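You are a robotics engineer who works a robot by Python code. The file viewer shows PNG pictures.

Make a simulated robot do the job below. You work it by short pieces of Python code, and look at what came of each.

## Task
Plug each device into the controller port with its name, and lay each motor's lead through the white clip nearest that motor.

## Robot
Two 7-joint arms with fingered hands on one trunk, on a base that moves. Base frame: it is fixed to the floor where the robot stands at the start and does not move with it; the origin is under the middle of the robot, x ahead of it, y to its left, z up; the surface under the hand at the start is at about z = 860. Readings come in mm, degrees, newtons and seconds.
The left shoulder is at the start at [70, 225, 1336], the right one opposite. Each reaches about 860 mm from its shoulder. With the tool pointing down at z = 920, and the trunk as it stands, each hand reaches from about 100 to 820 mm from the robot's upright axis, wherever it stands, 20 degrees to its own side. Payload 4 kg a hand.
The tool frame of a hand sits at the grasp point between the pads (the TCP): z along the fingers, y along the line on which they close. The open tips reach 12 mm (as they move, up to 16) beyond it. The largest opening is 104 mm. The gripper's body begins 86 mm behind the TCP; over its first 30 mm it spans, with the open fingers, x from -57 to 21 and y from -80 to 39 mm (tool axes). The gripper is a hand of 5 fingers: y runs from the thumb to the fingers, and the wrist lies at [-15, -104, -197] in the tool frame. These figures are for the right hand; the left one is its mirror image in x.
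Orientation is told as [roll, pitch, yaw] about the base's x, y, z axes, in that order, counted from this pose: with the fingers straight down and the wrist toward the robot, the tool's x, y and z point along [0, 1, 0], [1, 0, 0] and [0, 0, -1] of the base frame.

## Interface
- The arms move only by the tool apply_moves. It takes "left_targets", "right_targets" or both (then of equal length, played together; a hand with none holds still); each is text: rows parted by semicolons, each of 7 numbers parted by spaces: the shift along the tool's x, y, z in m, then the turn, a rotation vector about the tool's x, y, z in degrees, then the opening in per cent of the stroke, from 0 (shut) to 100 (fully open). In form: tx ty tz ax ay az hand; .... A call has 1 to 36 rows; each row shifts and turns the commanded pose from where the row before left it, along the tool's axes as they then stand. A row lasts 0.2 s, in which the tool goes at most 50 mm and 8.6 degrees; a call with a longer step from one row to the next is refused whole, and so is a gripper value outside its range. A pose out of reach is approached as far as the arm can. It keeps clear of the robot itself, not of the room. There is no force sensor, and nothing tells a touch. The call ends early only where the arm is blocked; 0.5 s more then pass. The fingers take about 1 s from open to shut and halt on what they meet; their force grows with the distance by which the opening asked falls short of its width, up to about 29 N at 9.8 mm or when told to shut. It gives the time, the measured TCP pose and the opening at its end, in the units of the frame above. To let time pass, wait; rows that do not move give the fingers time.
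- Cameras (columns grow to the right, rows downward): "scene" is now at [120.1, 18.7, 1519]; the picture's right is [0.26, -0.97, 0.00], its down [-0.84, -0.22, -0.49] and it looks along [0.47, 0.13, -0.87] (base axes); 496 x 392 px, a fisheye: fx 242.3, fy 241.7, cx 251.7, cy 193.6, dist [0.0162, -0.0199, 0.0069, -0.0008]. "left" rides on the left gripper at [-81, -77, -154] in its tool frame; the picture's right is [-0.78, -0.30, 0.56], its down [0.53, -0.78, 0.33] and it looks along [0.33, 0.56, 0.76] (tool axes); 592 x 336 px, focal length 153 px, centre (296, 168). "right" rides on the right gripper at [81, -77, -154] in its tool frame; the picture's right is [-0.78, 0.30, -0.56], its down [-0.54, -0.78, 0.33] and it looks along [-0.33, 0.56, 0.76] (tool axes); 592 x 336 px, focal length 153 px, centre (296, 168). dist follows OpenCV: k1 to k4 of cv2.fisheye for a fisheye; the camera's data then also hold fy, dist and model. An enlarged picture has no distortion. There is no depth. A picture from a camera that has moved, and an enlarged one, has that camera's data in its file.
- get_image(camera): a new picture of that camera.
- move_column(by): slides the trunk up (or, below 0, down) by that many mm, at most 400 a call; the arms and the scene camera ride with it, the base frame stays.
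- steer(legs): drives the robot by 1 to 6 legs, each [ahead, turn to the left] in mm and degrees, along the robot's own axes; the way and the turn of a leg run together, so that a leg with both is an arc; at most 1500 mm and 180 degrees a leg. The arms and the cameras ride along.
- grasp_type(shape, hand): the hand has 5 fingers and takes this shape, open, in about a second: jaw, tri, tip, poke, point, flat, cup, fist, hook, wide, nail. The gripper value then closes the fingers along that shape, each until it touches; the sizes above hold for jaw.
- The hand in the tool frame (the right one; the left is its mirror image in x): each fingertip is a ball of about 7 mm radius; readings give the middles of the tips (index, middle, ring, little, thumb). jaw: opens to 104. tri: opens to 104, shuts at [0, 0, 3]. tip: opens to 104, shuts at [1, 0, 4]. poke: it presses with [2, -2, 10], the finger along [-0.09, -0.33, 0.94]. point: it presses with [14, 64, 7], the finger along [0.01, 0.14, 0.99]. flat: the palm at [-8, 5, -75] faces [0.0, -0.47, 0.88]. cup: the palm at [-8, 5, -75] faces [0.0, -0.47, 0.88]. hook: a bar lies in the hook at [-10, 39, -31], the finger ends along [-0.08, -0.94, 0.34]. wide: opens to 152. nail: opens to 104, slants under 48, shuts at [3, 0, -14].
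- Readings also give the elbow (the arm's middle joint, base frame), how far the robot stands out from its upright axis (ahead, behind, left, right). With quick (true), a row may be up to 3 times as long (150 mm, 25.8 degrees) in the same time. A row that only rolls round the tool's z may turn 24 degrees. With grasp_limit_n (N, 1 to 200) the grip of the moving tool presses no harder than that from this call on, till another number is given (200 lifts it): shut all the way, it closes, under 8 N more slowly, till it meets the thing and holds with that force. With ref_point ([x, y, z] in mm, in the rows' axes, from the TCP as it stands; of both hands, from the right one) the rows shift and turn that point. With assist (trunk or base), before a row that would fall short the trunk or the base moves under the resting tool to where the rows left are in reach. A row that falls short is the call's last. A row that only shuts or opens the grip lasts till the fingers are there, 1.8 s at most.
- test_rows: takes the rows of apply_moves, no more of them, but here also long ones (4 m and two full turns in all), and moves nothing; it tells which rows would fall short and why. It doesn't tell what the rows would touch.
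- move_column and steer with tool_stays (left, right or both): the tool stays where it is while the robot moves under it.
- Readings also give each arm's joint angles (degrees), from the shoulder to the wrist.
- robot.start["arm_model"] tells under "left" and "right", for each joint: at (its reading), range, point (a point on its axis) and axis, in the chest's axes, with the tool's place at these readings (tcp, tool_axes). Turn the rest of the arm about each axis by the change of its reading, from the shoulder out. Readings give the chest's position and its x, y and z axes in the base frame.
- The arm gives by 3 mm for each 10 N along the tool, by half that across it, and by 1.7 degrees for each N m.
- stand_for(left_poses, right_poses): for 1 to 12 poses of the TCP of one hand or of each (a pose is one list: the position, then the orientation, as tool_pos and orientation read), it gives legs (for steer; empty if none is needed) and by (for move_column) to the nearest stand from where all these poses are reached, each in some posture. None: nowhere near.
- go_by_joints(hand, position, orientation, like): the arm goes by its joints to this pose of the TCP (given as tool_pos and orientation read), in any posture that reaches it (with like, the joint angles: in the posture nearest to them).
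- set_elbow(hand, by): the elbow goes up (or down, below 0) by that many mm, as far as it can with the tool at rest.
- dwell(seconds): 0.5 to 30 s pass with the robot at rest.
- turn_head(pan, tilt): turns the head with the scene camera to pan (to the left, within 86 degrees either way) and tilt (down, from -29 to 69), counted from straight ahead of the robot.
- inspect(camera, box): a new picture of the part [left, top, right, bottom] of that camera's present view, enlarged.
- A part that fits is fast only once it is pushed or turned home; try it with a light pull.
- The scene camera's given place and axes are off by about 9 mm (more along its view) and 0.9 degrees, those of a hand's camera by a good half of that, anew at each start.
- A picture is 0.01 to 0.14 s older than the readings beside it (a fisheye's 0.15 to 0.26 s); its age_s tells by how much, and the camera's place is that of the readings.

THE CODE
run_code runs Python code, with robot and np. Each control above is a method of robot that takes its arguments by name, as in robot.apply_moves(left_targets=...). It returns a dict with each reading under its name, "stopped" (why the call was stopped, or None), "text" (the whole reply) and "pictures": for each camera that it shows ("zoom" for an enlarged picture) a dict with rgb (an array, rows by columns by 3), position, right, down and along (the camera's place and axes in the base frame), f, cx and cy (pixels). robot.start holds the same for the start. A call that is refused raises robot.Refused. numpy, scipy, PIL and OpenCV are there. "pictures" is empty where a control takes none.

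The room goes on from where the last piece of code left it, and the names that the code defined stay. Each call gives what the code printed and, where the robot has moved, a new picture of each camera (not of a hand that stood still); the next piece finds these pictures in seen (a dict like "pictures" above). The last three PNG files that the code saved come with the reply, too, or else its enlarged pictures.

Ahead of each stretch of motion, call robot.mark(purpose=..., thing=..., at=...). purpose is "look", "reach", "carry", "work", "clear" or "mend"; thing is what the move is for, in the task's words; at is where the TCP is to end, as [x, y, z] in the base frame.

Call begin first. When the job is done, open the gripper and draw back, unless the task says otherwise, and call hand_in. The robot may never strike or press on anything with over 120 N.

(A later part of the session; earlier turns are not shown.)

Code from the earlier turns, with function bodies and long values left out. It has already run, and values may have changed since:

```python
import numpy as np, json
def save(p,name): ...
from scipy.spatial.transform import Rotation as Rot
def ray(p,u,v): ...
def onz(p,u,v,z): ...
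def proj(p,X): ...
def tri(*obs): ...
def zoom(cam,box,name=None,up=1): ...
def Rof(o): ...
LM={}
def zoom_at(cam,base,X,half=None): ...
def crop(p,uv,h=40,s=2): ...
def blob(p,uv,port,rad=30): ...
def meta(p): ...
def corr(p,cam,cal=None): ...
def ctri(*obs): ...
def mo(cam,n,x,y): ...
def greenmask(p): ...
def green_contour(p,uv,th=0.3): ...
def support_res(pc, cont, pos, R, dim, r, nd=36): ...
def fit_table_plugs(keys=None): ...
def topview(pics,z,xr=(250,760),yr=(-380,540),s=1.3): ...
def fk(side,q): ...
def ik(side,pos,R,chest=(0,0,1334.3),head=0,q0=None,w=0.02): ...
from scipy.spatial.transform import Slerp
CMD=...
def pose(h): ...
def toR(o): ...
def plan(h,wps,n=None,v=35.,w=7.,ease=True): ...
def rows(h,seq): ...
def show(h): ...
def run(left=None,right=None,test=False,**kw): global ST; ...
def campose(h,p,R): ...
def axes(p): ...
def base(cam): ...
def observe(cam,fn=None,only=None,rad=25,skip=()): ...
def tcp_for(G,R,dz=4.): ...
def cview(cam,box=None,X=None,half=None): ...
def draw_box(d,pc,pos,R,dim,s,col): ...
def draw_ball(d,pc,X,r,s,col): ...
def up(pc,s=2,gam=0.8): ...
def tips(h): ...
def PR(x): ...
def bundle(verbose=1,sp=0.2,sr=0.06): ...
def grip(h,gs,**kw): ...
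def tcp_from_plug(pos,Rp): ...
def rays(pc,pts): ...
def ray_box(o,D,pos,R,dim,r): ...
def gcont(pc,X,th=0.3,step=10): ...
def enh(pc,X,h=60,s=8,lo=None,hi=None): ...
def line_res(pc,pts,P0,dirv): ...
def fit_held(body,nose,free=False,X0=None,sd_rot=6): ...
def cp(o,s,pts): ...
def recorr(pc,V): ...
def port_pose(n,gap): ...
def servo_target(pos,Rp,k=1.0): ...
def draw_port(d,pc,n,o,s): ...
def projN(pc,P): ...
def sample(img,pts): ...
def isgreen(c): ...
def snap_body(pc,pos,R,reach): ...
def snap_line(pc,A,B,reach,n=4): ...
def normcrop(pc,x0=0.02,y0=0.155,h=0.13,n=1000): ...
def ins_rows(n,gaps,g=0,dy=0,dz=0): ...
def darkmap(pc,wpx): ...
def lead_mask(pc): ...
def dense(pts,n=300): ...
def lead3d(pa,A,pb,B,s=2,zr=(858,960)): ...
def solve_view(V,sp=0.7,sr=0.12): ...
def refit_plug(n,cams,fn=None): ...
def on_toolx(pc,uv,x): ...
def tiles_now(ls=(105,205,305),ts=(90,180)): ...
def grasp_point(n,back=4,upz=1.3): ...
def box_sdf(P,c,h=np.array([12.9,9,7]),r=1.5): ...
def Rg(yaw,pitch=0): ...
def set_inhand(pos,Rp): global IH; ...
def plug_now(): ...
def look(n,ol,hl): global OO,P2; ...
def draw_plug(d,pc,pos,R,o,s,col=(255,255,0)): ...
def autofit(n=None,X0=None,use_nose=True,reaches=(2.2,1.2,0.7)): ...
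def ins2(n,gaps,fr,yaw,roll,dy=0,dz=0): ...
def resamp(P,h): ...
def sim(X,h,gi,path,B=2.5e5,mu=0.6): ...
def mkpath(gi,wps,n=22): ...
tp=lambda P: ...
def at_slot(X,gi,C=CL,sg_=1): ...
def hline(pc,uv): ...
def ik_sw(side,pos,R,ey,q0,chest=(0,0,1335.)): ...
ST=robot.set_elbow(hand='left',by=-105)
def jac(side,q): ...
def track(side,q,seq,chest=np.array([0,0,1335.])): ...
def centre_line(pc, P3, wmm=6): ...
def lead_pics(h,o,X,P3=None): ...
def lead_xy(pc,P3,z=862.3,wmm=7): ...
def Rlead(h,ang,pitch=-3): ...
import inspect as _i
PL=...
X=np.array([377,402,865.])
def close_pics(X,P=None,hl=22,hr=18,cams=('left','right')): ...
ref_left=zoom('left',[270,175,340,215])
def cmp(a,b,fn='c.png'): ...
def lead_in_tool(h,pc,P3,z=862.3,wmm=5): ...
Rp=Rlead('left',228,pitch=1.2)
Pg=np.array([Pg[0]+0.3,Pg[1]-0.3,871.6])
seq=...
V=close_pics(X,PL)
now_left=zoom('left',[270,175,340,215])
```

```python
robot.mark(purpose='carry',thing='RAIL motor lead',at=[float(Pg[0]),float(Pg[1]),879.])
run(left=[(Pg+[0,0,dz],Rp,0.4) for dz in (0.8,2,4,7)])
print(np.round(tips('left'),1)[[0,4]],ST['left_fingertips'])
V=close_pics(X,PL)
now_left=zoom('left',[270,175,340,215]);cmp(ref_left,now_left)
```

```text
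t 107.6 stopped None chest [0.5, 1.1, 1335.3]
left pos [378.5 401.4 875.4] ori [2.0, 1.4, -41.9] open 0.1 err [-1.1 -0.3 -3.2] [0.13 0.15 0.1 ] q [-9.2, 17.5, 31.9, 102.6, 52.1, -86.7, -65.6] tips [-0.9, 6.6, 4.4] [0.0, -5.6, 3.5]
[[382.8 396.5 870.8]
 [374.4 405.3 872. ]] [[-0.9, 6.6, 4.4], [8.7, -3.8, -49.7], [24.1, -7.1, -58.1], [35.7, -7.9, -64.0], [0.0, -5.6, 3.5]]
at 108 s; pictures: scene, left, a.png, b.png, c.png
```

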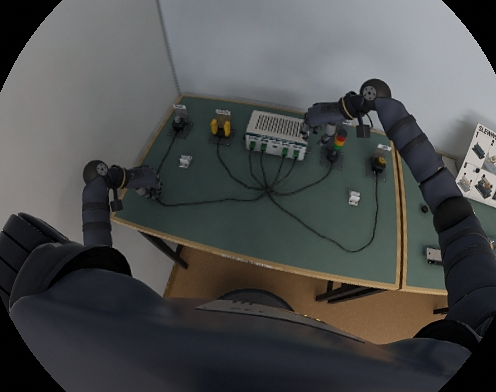

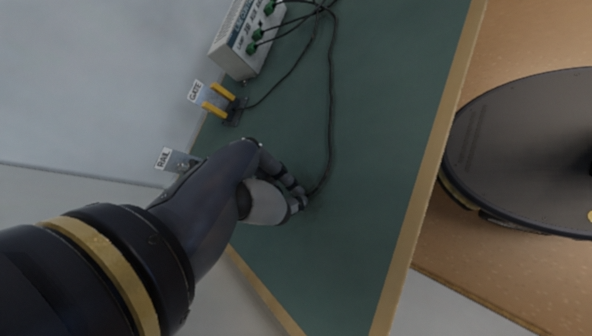

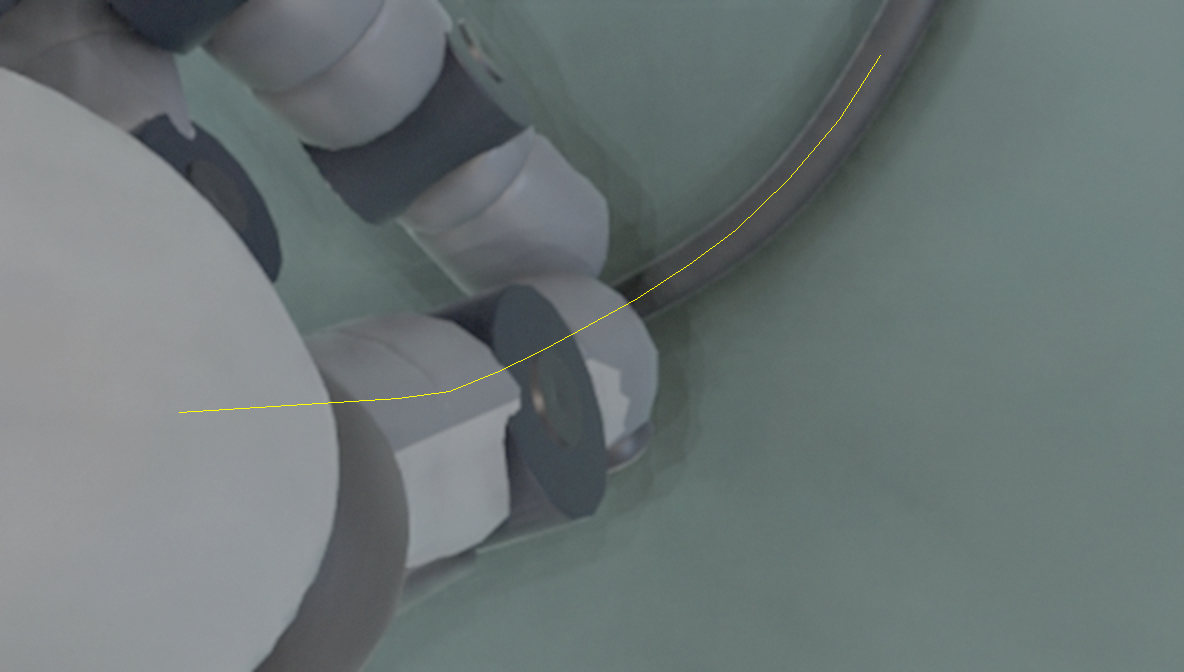

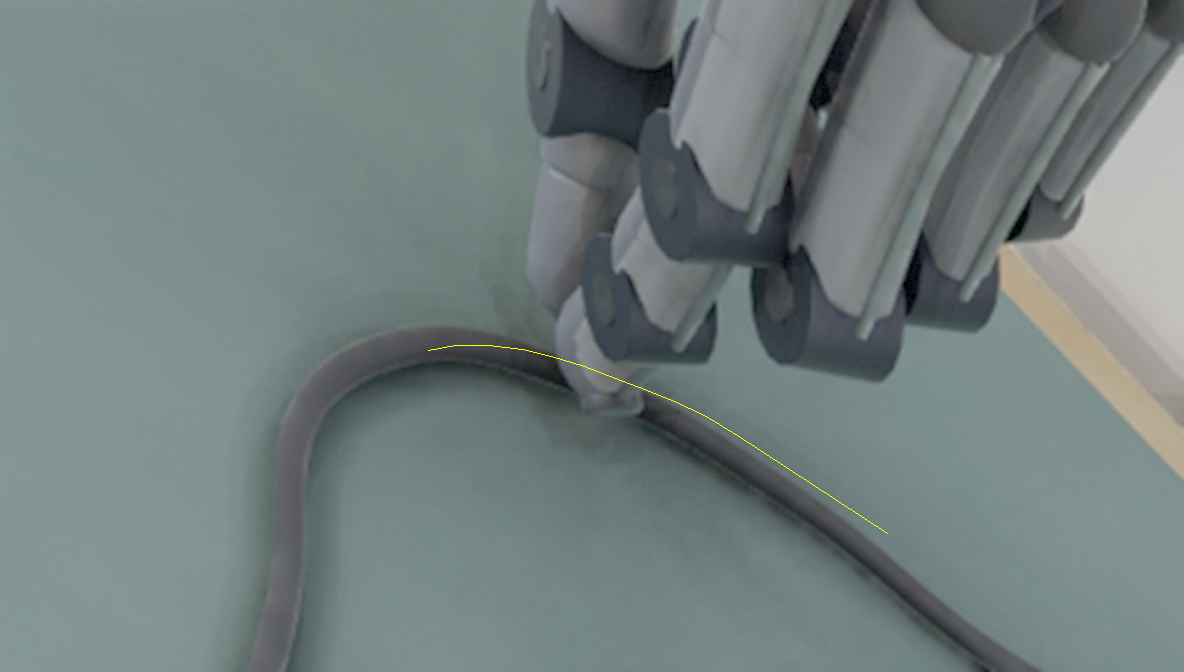

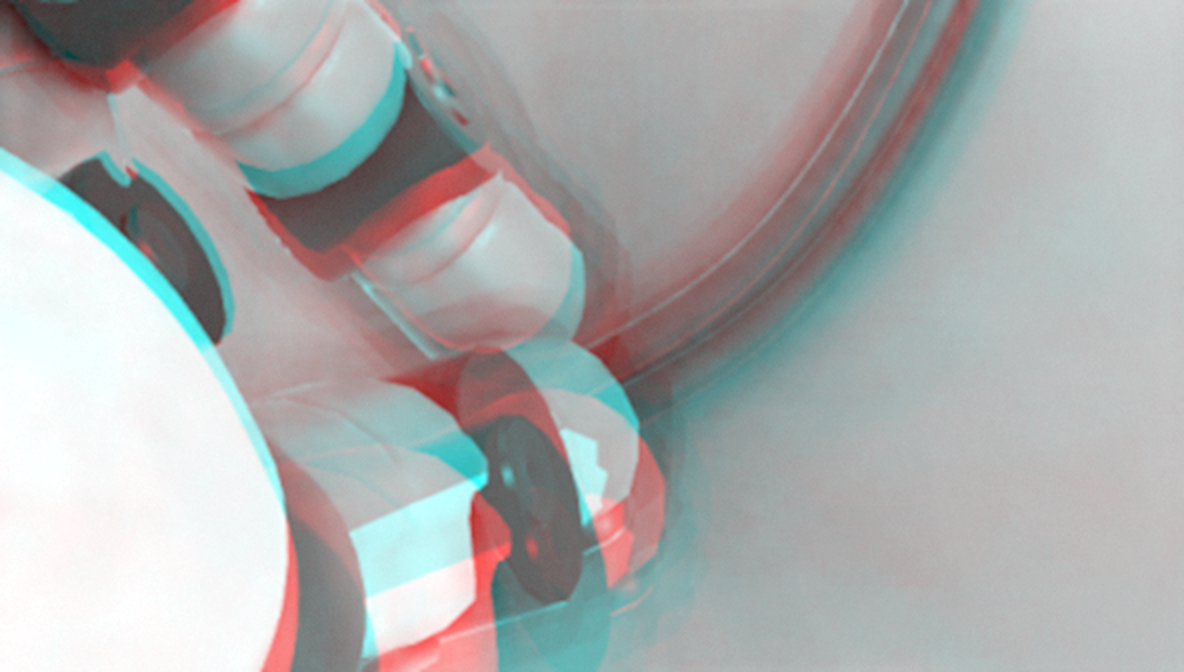

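```python
tr=tips('right');Xr=(tr[0]+tr[4])/2
bs=corr(base('scene'),'scene');u=proj(bs,Xr);print(u)
pc=corr(zoom('scene',[int(u[0]-16),int(u[1]-14),int(u[0]+16),int(u[1]+11)]),'scene');im,d=up(pc,2,0.6);im.save('a.png')
bb=corr(base('right'),'right');u=proj(bb,Xr);print(u)
pc=corr(zoom('right',[int(u[0]-44),int(u[1]-25),int(u[0]+44),int(u[1]+25)]),'right');im,d=up(pc,2,0.6);im.save('b.png')
tl=tips('left');Xl=(tl[0]+tl[4])/2
u=proj(bs,Xl);print(u)
pc=corr(zoom('scene',[int(u[0]-14),int(u[1]-11),int(u[0]+14),int(u[1]+11)]),'scene');im,d=up(pc,2,0.6);im.save('c.png')
print(proj(corr(base('left'),'left'),Xr))
```

```text
[313.41453594 141.75239703]
[294.29520231 193.60816932]
[155.31430806 196.04115544]
[ 250.62386145 -115.08027185]
at 108 s; pictures: a.png, b.png, c.png
```

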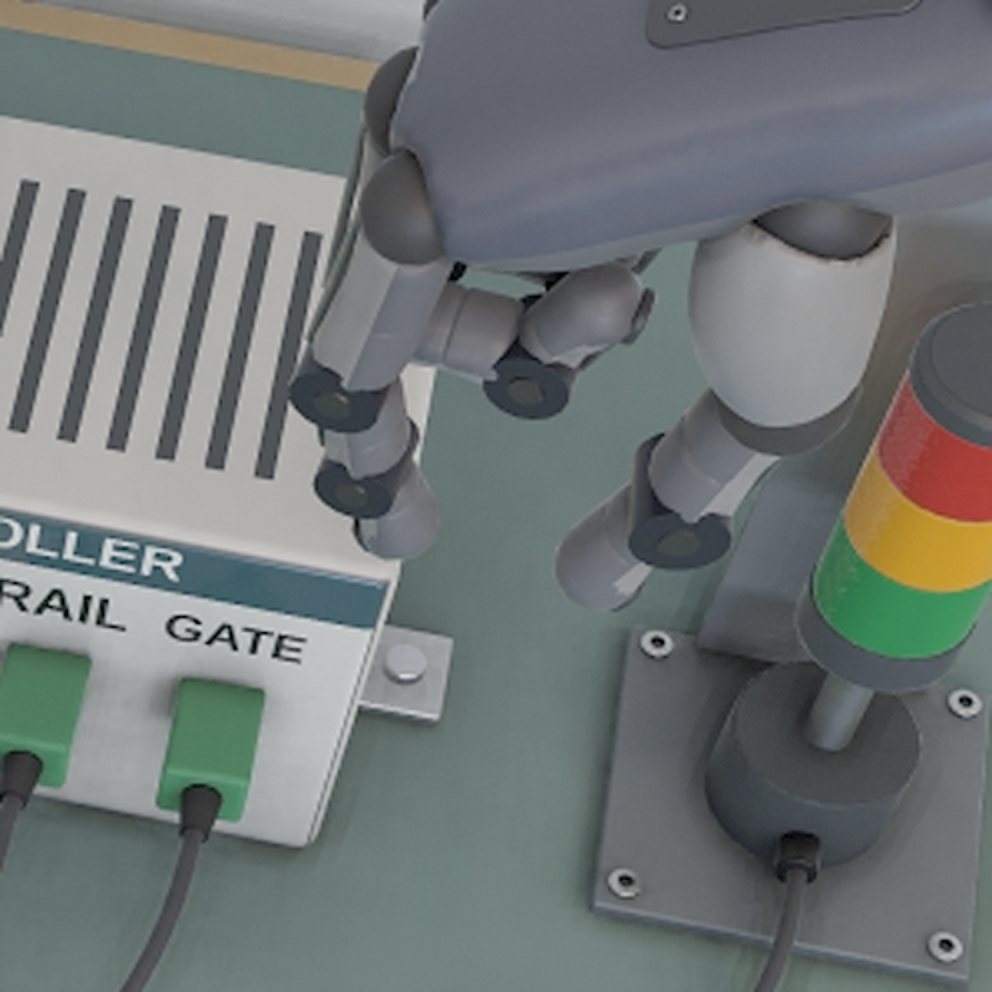

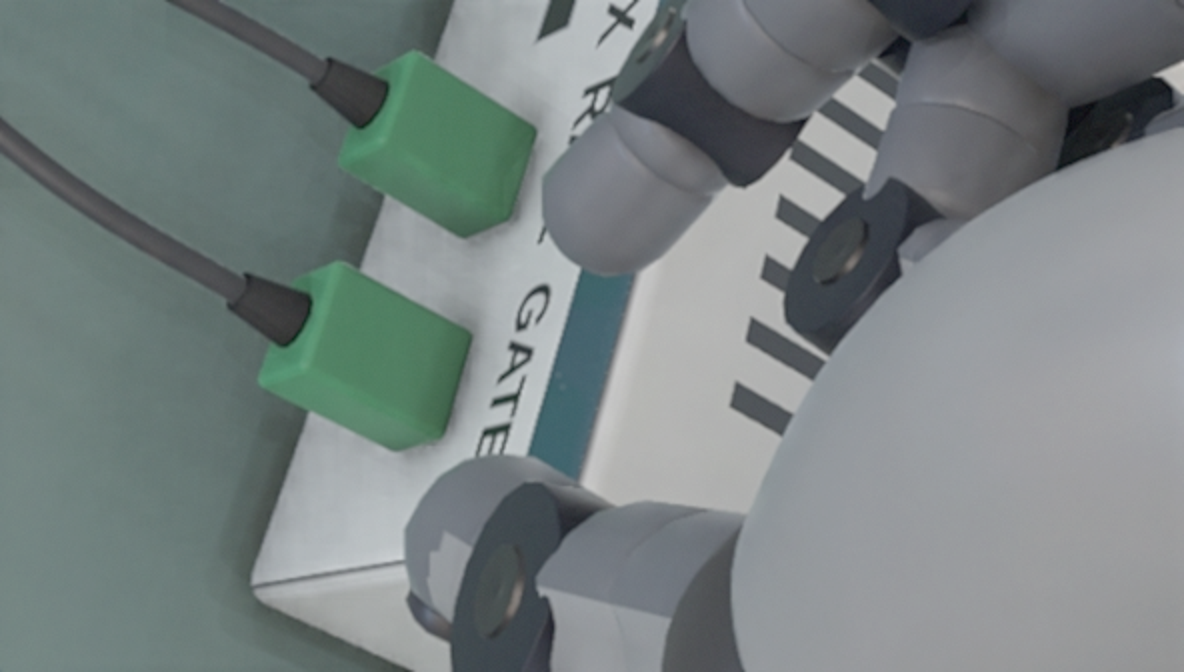

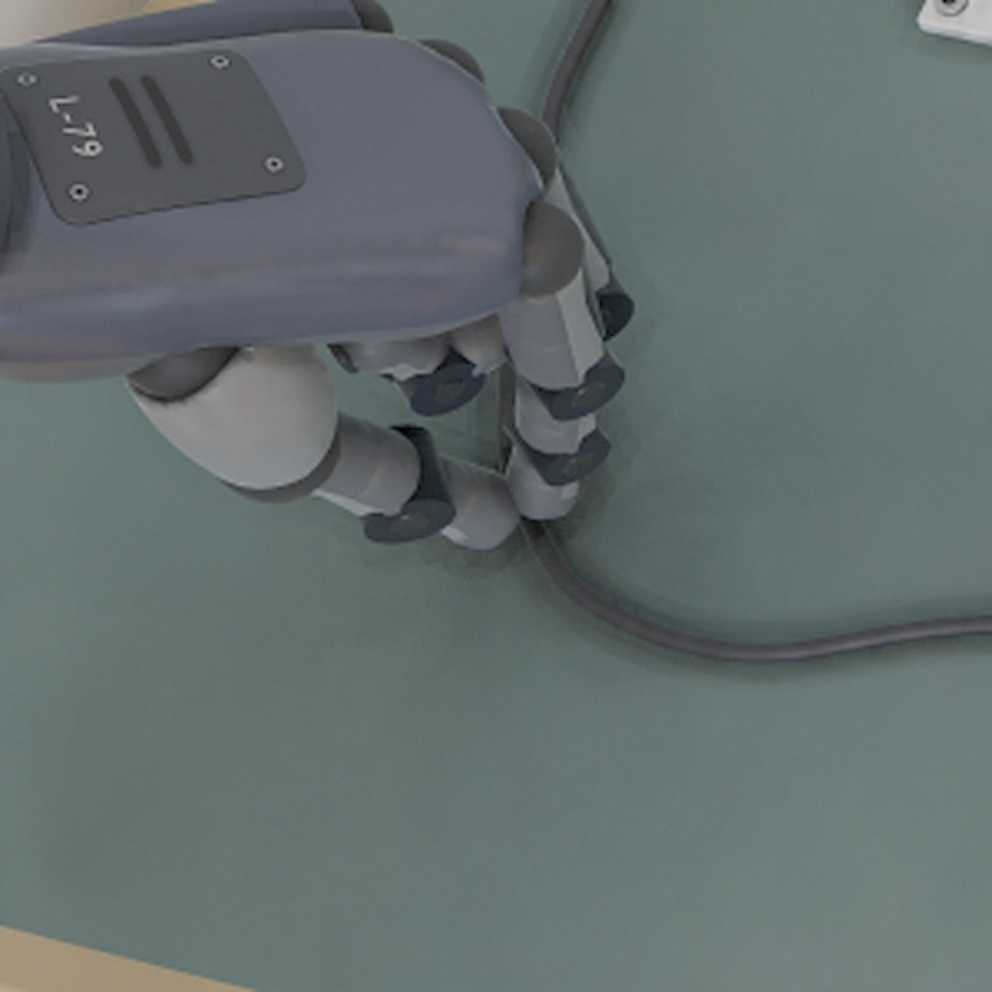

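```python
def spic(X,hw,fn,gam=0.6):
    bs=corr(base('scene'),'scene');u=proj(bs,X)
    pc=corr(zoom('scene',[int(u[0]-hw),int(u[1]-hw),int(u[0]+hw),int(u[1]+hw)]),'scene');im,d=up(pc,2,gam);im.save(fn);return pc
def hpic(cam,X,hw,fn,gam=0.55):
    bb=corr(base(cam),cam);u=proj(bb,X)
    x0=int(np.clip(u[0]-hw*1.76,0,592-hw*3.52-1));y0=int(np.clip(u[1]-hw,0,336-2*hw-1))
    pc=corr(zoom(cam,[x0,y0,x0+int(hw*3.52),y0+2*hw]),cam);im,d=up(pc,2,gam);im.save(fn);return pc
o_r=hpic('right',np.array([620,441,872.]),18,'a.png')
o_s=spic(np.array([625,441,872.]),18,'b.png')
c_r=hpic('right',np.array([495,62,868.]),28,'c.png')
```

```text
at 108 s; pictures: a.png, b.png, c.png
```

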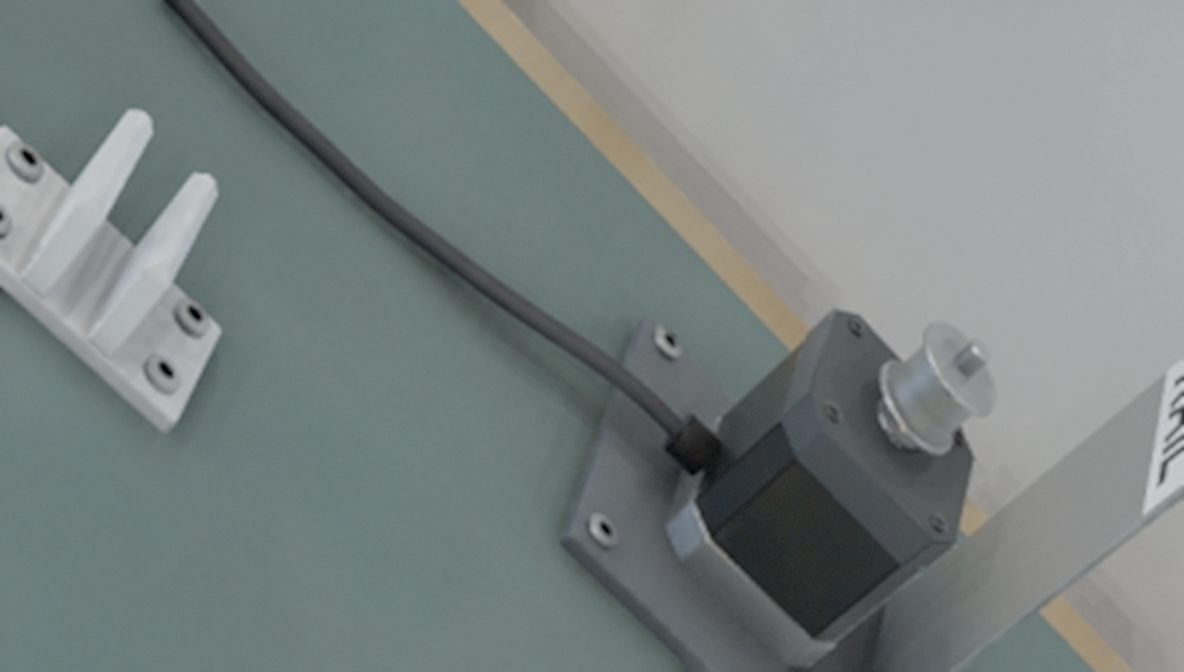

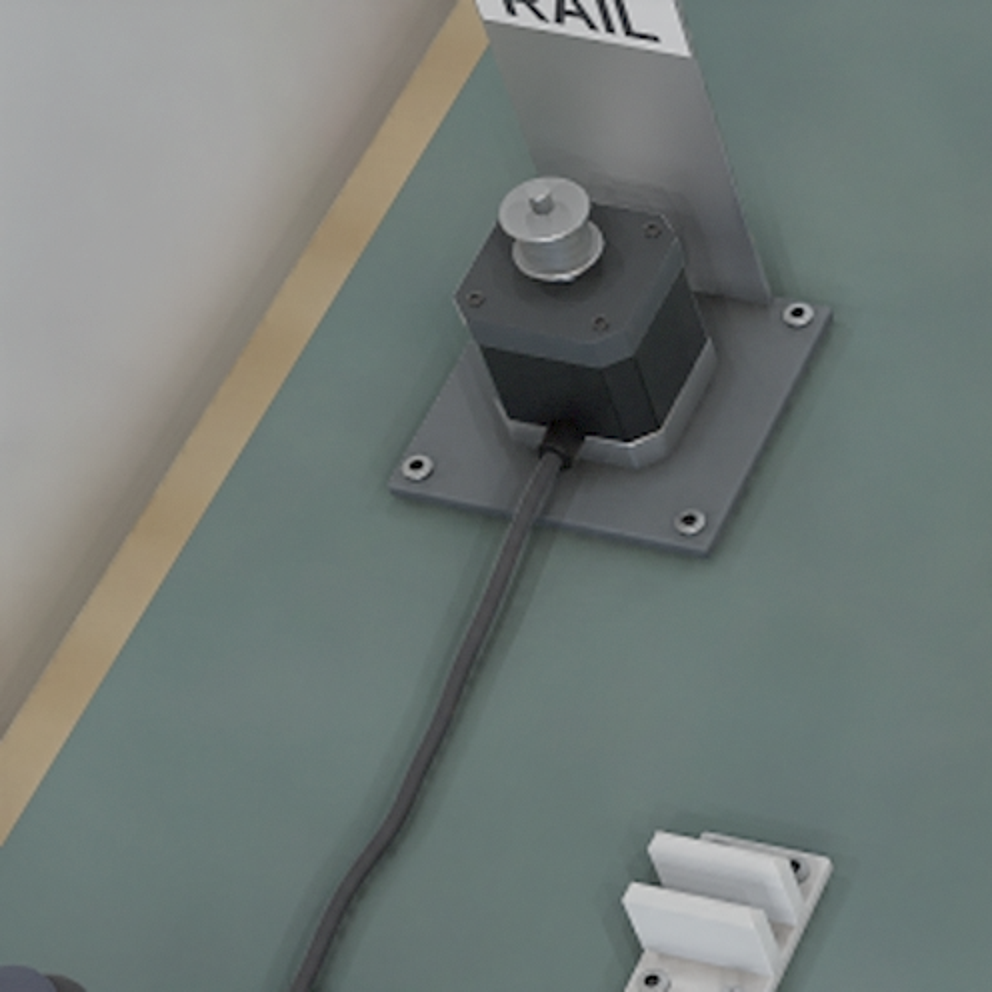

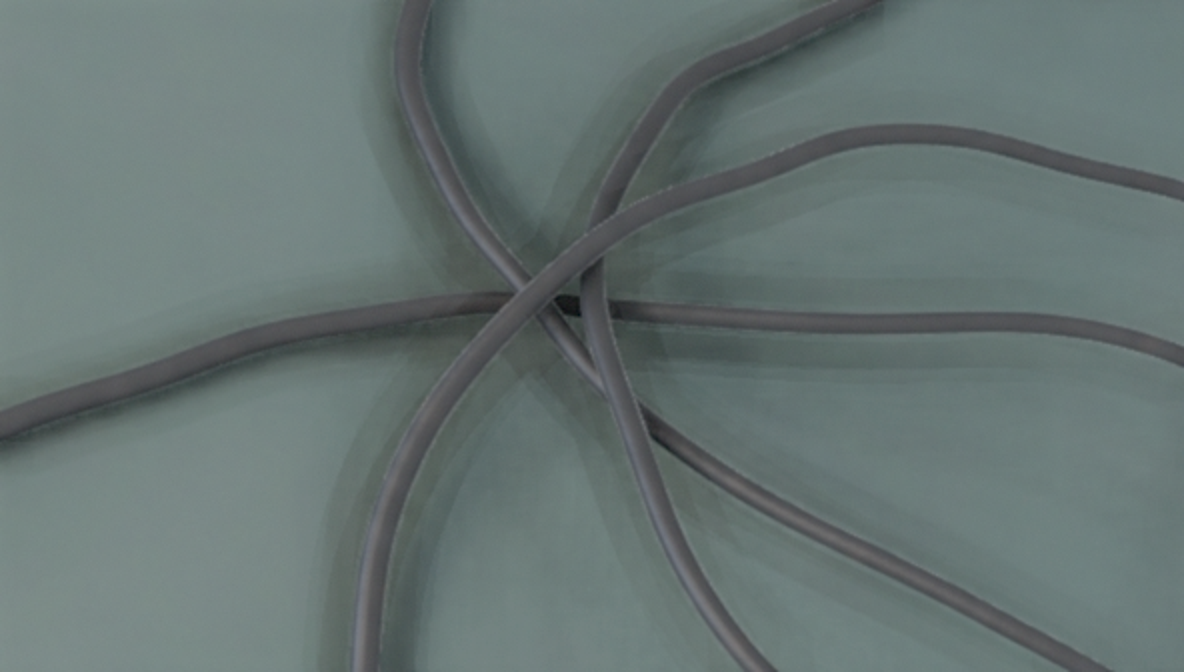

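```python
A=[(680,430),(650,402),(620,375),(580,348),(540,322),(500,294),(460,264),(420,235),(380,203),(340,165),(300,127),(260,90),(220,48),(180,5)]
B=[(556,450),(553,460),(535,500),(515,545),(495,598),(475,645),(450,700),(425,755),(402,812),(375,850),(345,890),(320,950),(303,990)]
L3=lead3d(o_r,A,o_s,B,zr=(852,890));print(np.round(L3,1))
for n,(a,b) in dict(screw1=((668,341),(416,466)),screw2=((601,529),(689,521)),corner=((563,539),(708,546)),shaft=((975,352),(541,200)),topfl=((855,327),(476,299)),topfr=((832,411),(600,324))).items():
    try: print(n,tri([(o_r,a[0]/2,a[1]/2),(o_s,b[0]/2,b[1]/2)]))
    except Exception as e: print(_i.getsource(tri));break
```

```text
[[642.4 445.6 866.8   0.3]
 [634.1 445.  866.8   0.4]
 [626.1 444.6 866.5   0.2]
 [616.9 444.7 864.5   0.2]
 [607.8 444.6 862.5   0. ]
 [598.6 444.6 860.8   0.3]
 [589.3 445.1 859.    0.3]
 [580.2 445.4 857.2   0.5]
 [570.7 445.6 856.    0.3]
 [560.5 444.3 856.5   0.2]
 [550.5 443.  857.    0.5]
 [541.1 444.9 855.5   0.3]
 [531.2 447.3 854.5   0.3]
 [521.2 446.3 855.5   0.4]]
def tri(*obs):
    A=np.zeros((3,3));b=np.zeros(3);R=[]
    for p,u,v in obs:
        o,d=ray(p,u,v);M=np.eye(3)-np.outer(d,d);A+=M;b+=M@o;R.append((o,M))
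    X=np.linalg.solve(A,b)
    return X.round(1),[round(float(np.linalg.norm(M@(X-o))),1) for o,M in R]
at 108 s; pictures: none, as the robot has not moved
```

```python
for n,(a,b) in dict(screw1=((668,341),(416,466)),screw2=((601,529),(689,521)),corner=((563,539),(708,546)),shaft=((975,352),(541,200)),topfl=((855,327),(476,299)),topfr=((832,411),(600,324)),clipscrew=((165,372),(795,866)),gable=((203,176),(654,836))).items():
    print(n,tri((o_r,a[0]/2,a[1]/2),(o_s,b[0]/2,b[1]/2)))
print({k:v for k,v in LM.items()})
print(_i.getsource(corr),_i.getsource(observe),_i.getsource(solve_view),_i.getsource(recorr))
```

```text
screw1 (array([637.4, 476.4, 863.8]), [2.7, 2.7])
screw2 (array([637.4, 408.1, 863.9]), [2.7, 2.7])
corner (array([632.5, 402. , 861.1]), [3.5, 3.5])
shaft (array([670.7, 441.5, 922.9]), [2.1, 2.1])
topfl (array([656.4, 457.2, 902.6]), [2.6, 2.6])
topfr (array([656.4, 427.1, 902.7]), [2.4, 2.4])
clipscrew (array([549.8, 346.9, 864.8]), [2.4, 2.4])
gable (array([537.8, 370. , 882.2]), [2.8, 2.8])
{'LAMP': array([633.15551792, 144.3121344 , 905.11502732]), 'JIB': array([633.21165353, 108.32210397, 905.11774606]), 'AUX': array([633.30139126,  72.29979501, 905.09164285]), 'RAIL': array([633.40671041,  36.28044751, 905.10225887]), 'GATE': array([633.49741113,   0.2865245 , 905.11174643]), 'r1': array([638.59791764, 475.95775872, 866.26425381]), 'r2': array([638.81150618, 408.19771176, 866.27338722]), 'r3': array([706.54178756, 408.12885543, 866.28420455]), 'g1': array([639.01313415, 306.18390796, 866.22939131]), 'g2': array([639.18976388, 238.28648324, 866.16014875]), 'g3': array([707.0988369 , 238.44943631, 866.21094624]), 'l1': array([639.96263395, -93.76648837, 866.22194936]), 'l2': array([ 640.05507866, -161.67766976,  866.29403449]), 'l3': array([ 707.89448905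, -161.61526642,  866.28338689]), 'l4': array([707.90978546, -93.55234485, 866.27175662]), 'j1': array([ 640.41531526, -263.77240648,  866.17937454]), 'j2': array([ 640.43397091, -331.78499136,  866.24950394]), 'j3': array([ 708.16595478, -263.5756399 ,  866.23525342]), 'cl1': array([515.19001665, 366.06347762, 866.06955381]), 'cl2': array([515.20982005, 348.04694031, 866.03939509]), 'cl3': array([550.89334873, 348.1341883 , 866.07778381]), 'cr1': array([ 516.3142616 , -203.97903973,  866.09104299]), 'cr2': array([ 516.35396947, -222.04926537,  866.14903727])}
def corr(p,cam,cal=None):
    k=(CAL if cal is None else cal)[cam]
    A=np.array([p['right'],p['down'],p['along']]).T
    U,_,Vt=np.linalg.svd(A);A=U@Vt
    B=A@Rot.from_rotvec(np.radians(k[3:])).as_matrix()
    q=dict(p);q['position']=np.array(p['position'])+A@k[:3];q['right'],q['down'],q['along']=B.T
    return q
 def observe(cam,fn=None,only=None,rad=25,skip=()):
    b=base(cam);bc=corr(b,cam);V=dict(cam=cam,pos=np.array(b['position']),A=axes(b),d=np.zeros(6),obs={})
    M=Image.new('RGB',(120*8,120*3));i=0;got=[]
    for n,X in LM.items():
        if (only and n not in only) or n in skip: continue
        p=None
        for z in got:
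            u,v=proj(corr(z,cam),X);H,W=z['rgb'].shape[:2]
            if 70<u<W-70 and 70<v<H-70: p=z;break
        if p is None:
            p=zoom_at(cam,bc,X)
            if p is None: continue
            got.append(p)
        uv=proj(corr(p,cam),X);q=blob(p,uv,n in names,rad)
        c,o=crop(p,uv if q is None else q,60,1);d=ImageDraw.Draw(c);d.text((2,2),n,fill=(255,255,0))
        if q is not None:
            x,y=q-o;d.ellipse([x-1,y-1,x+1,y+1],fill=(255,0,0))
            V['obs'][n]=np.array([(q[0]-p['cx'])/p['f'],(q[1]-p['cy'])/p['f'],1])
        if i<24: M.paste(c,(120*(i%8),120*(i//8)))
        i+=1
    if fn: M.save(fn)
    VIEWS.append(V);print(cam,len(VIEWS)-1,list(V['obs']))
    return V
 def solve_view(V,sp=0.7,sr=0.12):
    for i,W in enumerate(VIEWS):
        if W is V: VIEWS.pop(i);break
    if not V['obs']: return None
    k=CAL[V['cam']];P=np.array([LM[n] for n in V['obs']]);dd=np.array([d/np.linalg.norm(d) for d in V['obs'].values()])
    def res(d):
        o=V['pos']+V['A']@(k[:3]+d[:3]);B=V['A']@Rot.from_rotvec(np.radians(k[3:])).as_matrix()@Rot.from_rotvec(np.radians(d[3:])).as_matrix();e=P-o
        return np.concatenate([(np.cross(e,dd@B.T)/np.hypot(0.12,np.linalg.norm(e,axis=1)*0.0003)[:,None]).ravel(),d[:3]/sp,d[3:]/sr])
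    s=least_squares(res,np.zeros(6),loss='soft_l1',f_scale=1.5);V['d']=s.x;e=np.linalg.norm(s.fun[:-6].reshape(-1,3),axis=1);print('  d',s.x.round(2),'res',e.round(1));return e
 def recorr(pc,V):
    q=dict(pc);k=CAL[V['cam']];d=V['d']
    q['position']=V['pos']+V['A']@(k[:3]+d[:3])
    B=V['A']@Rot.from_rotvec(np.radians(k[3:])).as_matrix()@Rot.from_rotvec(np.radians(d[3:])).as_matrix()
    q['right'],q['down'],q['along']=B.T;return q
at 108 s; pictures: none, as the robot has not moved
```

```python
def shiftcal(pc,pairs,s=2):
    e=np.array([np.array(uv)/s-proj(pc,LM[n] if isinstance(n,str) else n) for n,uv in pairs]);print('shift',e.round(1).tolist())
    q=dict(pc);q['cx']=pc['cx']+e[:,0].mean();q['cy']=pc['cy']+e[:,1].mean();return q
r2_=shiftcal(o_r,[('r1',(668,340)),('r2',(601,528)),('cl3',(165,371))])
s2_=shiftcal(o_s,[('r1',(416,465)),('r2',(689,520)),('cl3',(795,866))])
L3=lead3d(r2_,A,s2_,B,zr=(852,890));print(np.round(L3,1))
for n,(a,b) in dict(corner=((563,539),(708,546)),shaft=((975,352),(541,200)),topfl=((855,327),(476,299)),topfr=((832,411),(600,324)),gable=((203,176),(654,836))).items():
    print(n,tri((r2_,a[0]/2,a[1]/2),(s2_,b[0]/2,b[1]/2)))
```

```text
shift [[-12.4, 1.4], [-13.9, 1.5], [-12.4, 2.5]]
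shift [[-1.0, -1.0], [-0.4, -0.6], [1.2, -1.3]]
[[644.5 442.1 873.    0.4]
 [636.1 441.  873.2   0.1]
 [628.1 440.5 873.    0.4]
 [619.2 441.6 870.5   0.4]
 [610.2 441.5 868.5   0.5]
 [601.  441.  867.    0.3]
 [591.7 441.1 865.5   0.3]
 [582.7 441.4 863.8   0.5]
 [573.4 442.  862.2   0.4]
 [563.3 441.  862.5   0.4]
 [553.3 439.2 863.2   0.4]
 [543.7 438.9 863.    0.3]
 [533.9 440.7 862.2   0.3]
 [524.2 442.8 861.5   0.5]]
corner (array([633.9, 402.4, 863. ]), [0.8, 0.8])
shaft (array([671.8, 441.4, 925. ]), [0.4, 0.4])
topfl (array([657.6, 457.3, 904.7]), [0.1, 0.1])
topfr (array([657.5, 427.2, 904.7]), [0.3, 0.3])
gable (array([539.1, 370.7, 883.5]), [0.4, 0.4])
at 108 s; pictures: none, as the robot has not moved
```

```python
LT=26
Ro=Rlead('left',213,pitch=5.5)
Go=np.array([619.5,441.2,868.8])
Po=tcp_for(Go,Ro,3.7)
Rm=Slerp([0,1],Rot.from_matrix([CMD['left'][1],Ro]))(0.75).as_matrix()
seq=plan('left',[([395,403,893],None,3),([520,425,908],Rm,12.5),([606,439,897],Ro,12.5),(Po+[-1,0,13],Ro,12.5)],v=32,w=7)
out=track('left',ST['left_joint angles'],seq)
for (q,e,w),s in zip(out,seq): print(np.round(s[0],1),round(s[2],1),np.round(q),np.round(e),np.round(w))
run(left=seq,test=True)
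```

```text
[391.1 402.6 891. ] 2.4 [ -7.  19.  31. 103.  52. -88. -64.] [  50.  341. 1026.] [ 322.  476. 1091.]
[408.  404.6 896.5] 4.1 [ -5.  20.  30. 102.  51. -88. -65.] [  62.  345. 1027.] [ 336.  474. 1097.]
[429.7 408.  900.8] 5.9 [ -2.  21.  27. 100.  50. -86. -67.] [  76.  350. 1029.] [ 353.  471. 1101.]
[455.4 412.8 904.4] 7.8 [  1.  22.  25.  97.  49. -84. -70.] [  93.  355. 1032.] [ 373.  469. 1104.]
[483.4 418.2 906.8] 9.8 [  4.  23.  22.  94.  48. -82. -73.] [ 112.  360. 1036.] [ 394.  468. 1106.]
[511.6 423.5 907.9] 11.9 [  8.  24.  20.  90.  47. -79. -77.] [ 130.  363. 1041.] [ 416.  467. 1105.]
[538.8 428.3 907.5] 12.5 [ 12.  24.  17.  85.  46. -76. -80.] [ 151.  365. 1047.] [ 439.  468. 1104.]
[565.7 433.  905.2] 12.5 [ 17.  24.  15.  79.  45. -74. -84.] [ 174.  366. 1055.] [ 463.  470. 1100.]
[588.8 436.7 901.5] 12.5 [ 21.  24.  13.  73.  45. -71. -87.] [ 193.  365. 1062.] [ 483.  471. 1095.]
[606.2 439.  896.9] 12.5 [ 24.  24.  12.  68.  44. -69. -90.] [ 207.  364. 1069.] [ 498.  472. 1090.]
[617.3 440.  885.1] 12.5 [ 26.  24.  11.  63.  44. -66. -92.] [ 219.  361. 1074.] [ 509.  473. 1078.]
every row is in reach
left fingertips at the last pose, as now bent (base frame): [[621.0, 434.0, 878.0], [606.0, 431.0, 932.0], [614.0, 439.0, 946.0], [620.0, 443.0, 956.0], [614.0, 445.0, 880.0]]
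at 108 s; pictures: scene
```

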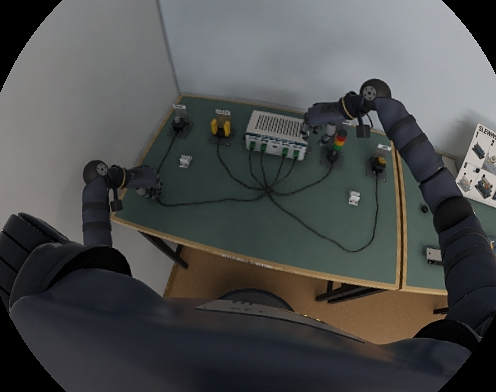

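```python
Ro=Rlead('left',211,pitch=5.5)
Po=tcp_for(Go,Ro,3.7)
Rm=Slerp([0,1],Rot.from_matrix([CMD['left'][1],Ro]))(0.75).as_matrix()
seq=plan('left',[([395,403,893],None,4),([520,425,908],Rm,12.5),([606,439,897],Ro,12.5),(Po+[-1,0,13],Ro,12.5)],v=32,w=7)
out=track('left',ST['left_joint angles'],seq);print(max(w[1] for q,e,w in out))
robot.mark(purpose='mend',thing='RAIL motor lead',at=[float(x) for x in Po])
run(left=seq)
print(ST['stands out'],np.round(tips('left'),1)[[0,4]],ST['left_fingertips'])
PO=np.array([[644.5,441.5,873],[636,441.2,873.2],[628,441,872.7],[619.2,441.3,870.6],[610.2,441.3,868.6],[601,441.2,867],[591.7,441.2,865.4],[582.7,441.4,863.8],[573.4,441.6,862.5],[563,441,862.3]])
V=close_pics(Go+[0,0,5],PO,hl=26,hr=18)
sp=spic(Go,14,'c.png')
```

```text
476.5615625055543
t 110.3 stopped None chest [0.8, 1.2, 1335.4]
left pos [616.4 440.6 882.6] ori [25.8, 5.4, -59.1] open 13.6 err [-0.9  0.5 -2.5] [-0.19  0.12 -0.08] q [26.0, 24.5, 10.8, 62.2, 46.2, -66.8, -94.3] tips [-0.9, 12.8, 4.0] [0.6, -14.2, 2.8]
[657.0, 270.0, 537.0, 411.0] [[623.5 430.5 877.4]
 [610.5 453.8 881.7]] [[-0.9, 12.8, 4.0], [7.8, -4.2, -47.2], [25.1, -6.5, -56.3], [36.6, -7.9, -61.8], [0.6, -14.2, 2.8]]
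at 110 s; pictures: scene, left, a.png, b.png, c.png
```

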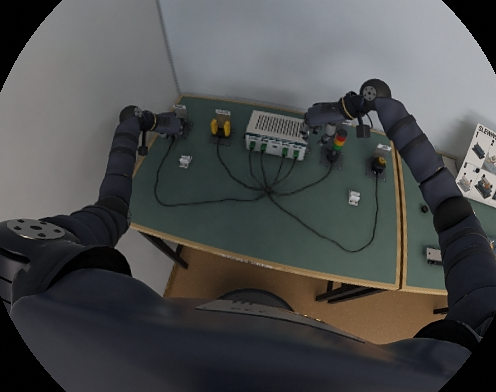

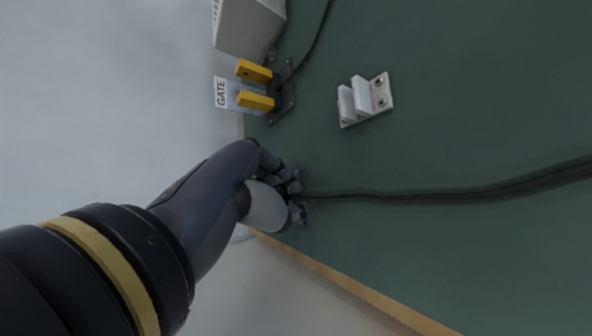

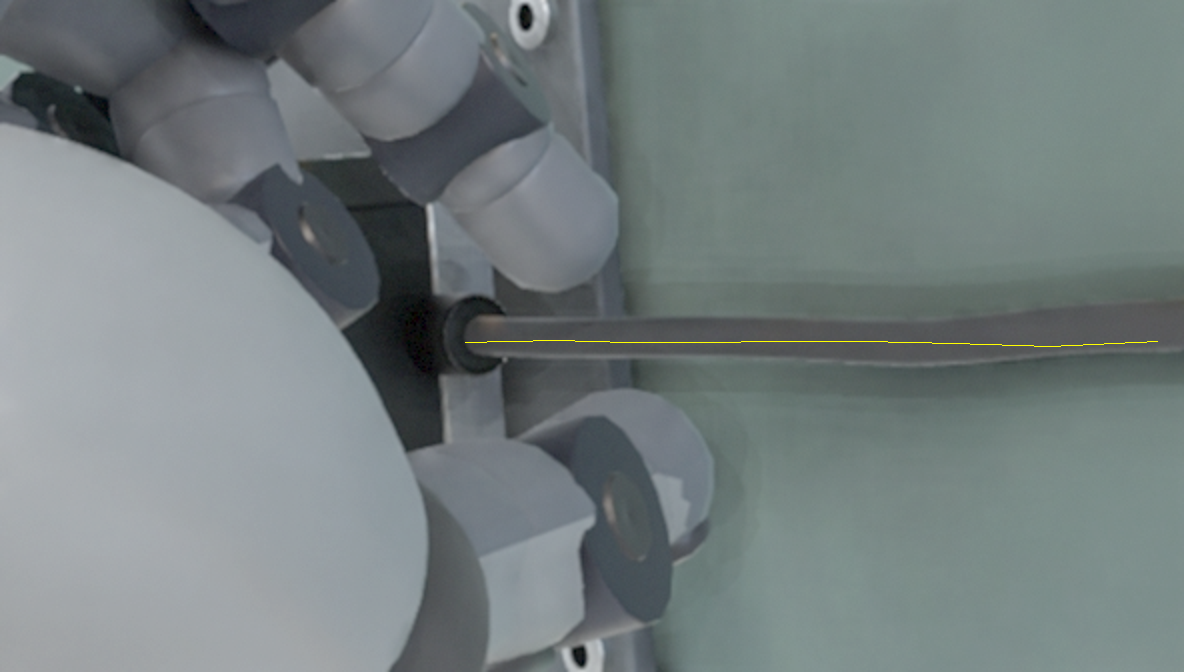

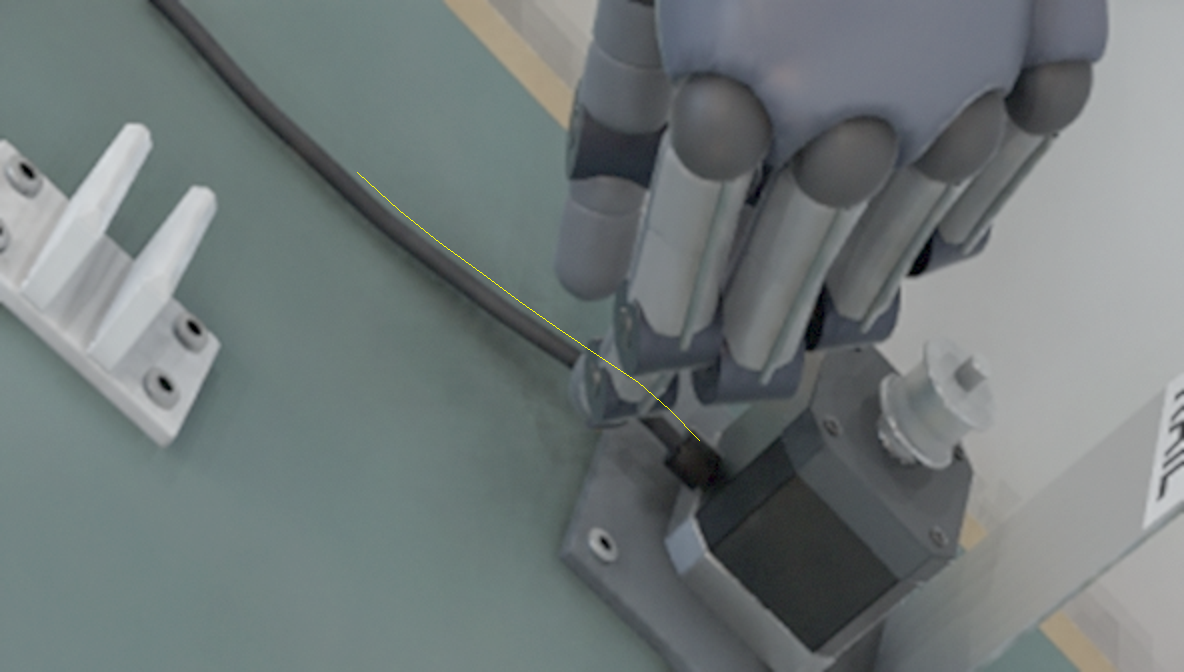

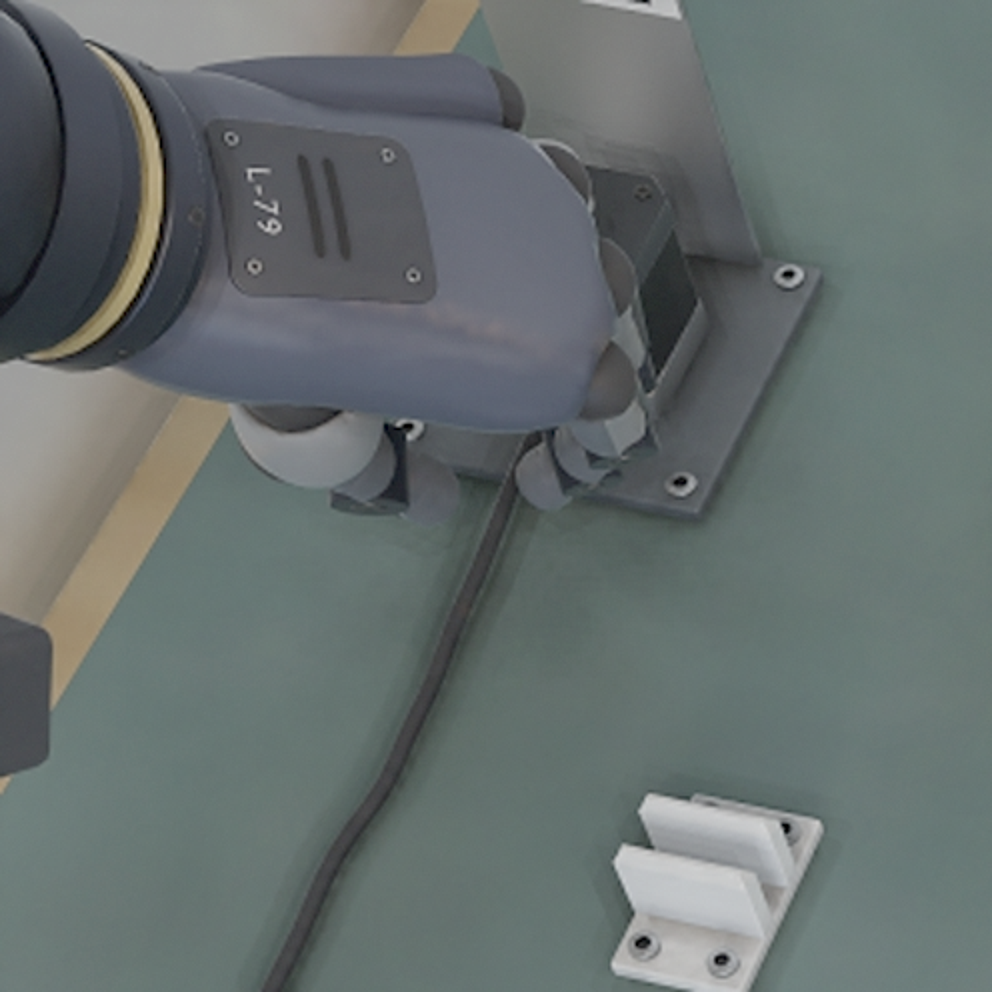

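```python
ref_left=zoom('left',[270,175,340,215])
Ro=Rlead('left',212.5,pitch=3.5)
p0=CMD['left'][0].copy()
Pq=p0+[2,0,-10.3]
seq=[(p0+[1,0,-4.5],Rot.from_matrix([CMD['left'][1],Ro]).mean().as_matrix(),12.5),(p0+[1.8,0,-8.5],Ro,12.5),(Pq,Ro,12.5)]
print([np.round(w) for q,e,w in track('left',ST['left_joint angles'],seq)])
run(left=seq)
print(ST['stands out'],np.round(tips('left'),1)[[0,4]],ST['left_fingertips'])
V=close_pics(Go+[0,0,3],None,hl=26,hr=14)
now_left=zoom('left',[270,175,340,215]);cmp(ref_left,now_left)
```

```text
[array([ 509.,  478., 1072.]), array([ 508.,  479., 1066.]), array([ 508.,  479., 1065.])]
t 111.2 stopped None chest [0.3, 1.0, 1335.5]
left pos [618.6 440.5 873.7] ori [25.7, 3.5, -57.6] open 14.0 err [-0.7  0.4 -1.1] [-0.16  0.25 -0.08] q [26.1, 23.9, 11.8, 60.0, 47.4, -64.6, -95.2] tips [-1.0, 12.0, 4.2] [0.6, -14.2, 2.8]
[659.0, 270.0, 540.0, 411.0] [[625.7 431.1 868.8]
 [612.4 453.5 872.3]] [[-1.0, 12.0, 4.2], [7.8, -4.2, -47.2], [25.1, -6.5, -56.3], [36.6, -7.9, -61.8], [0.6, -14.2, 2.8]]
at 111 s; pictures: scene, left, a.png, b.png, c.png
```

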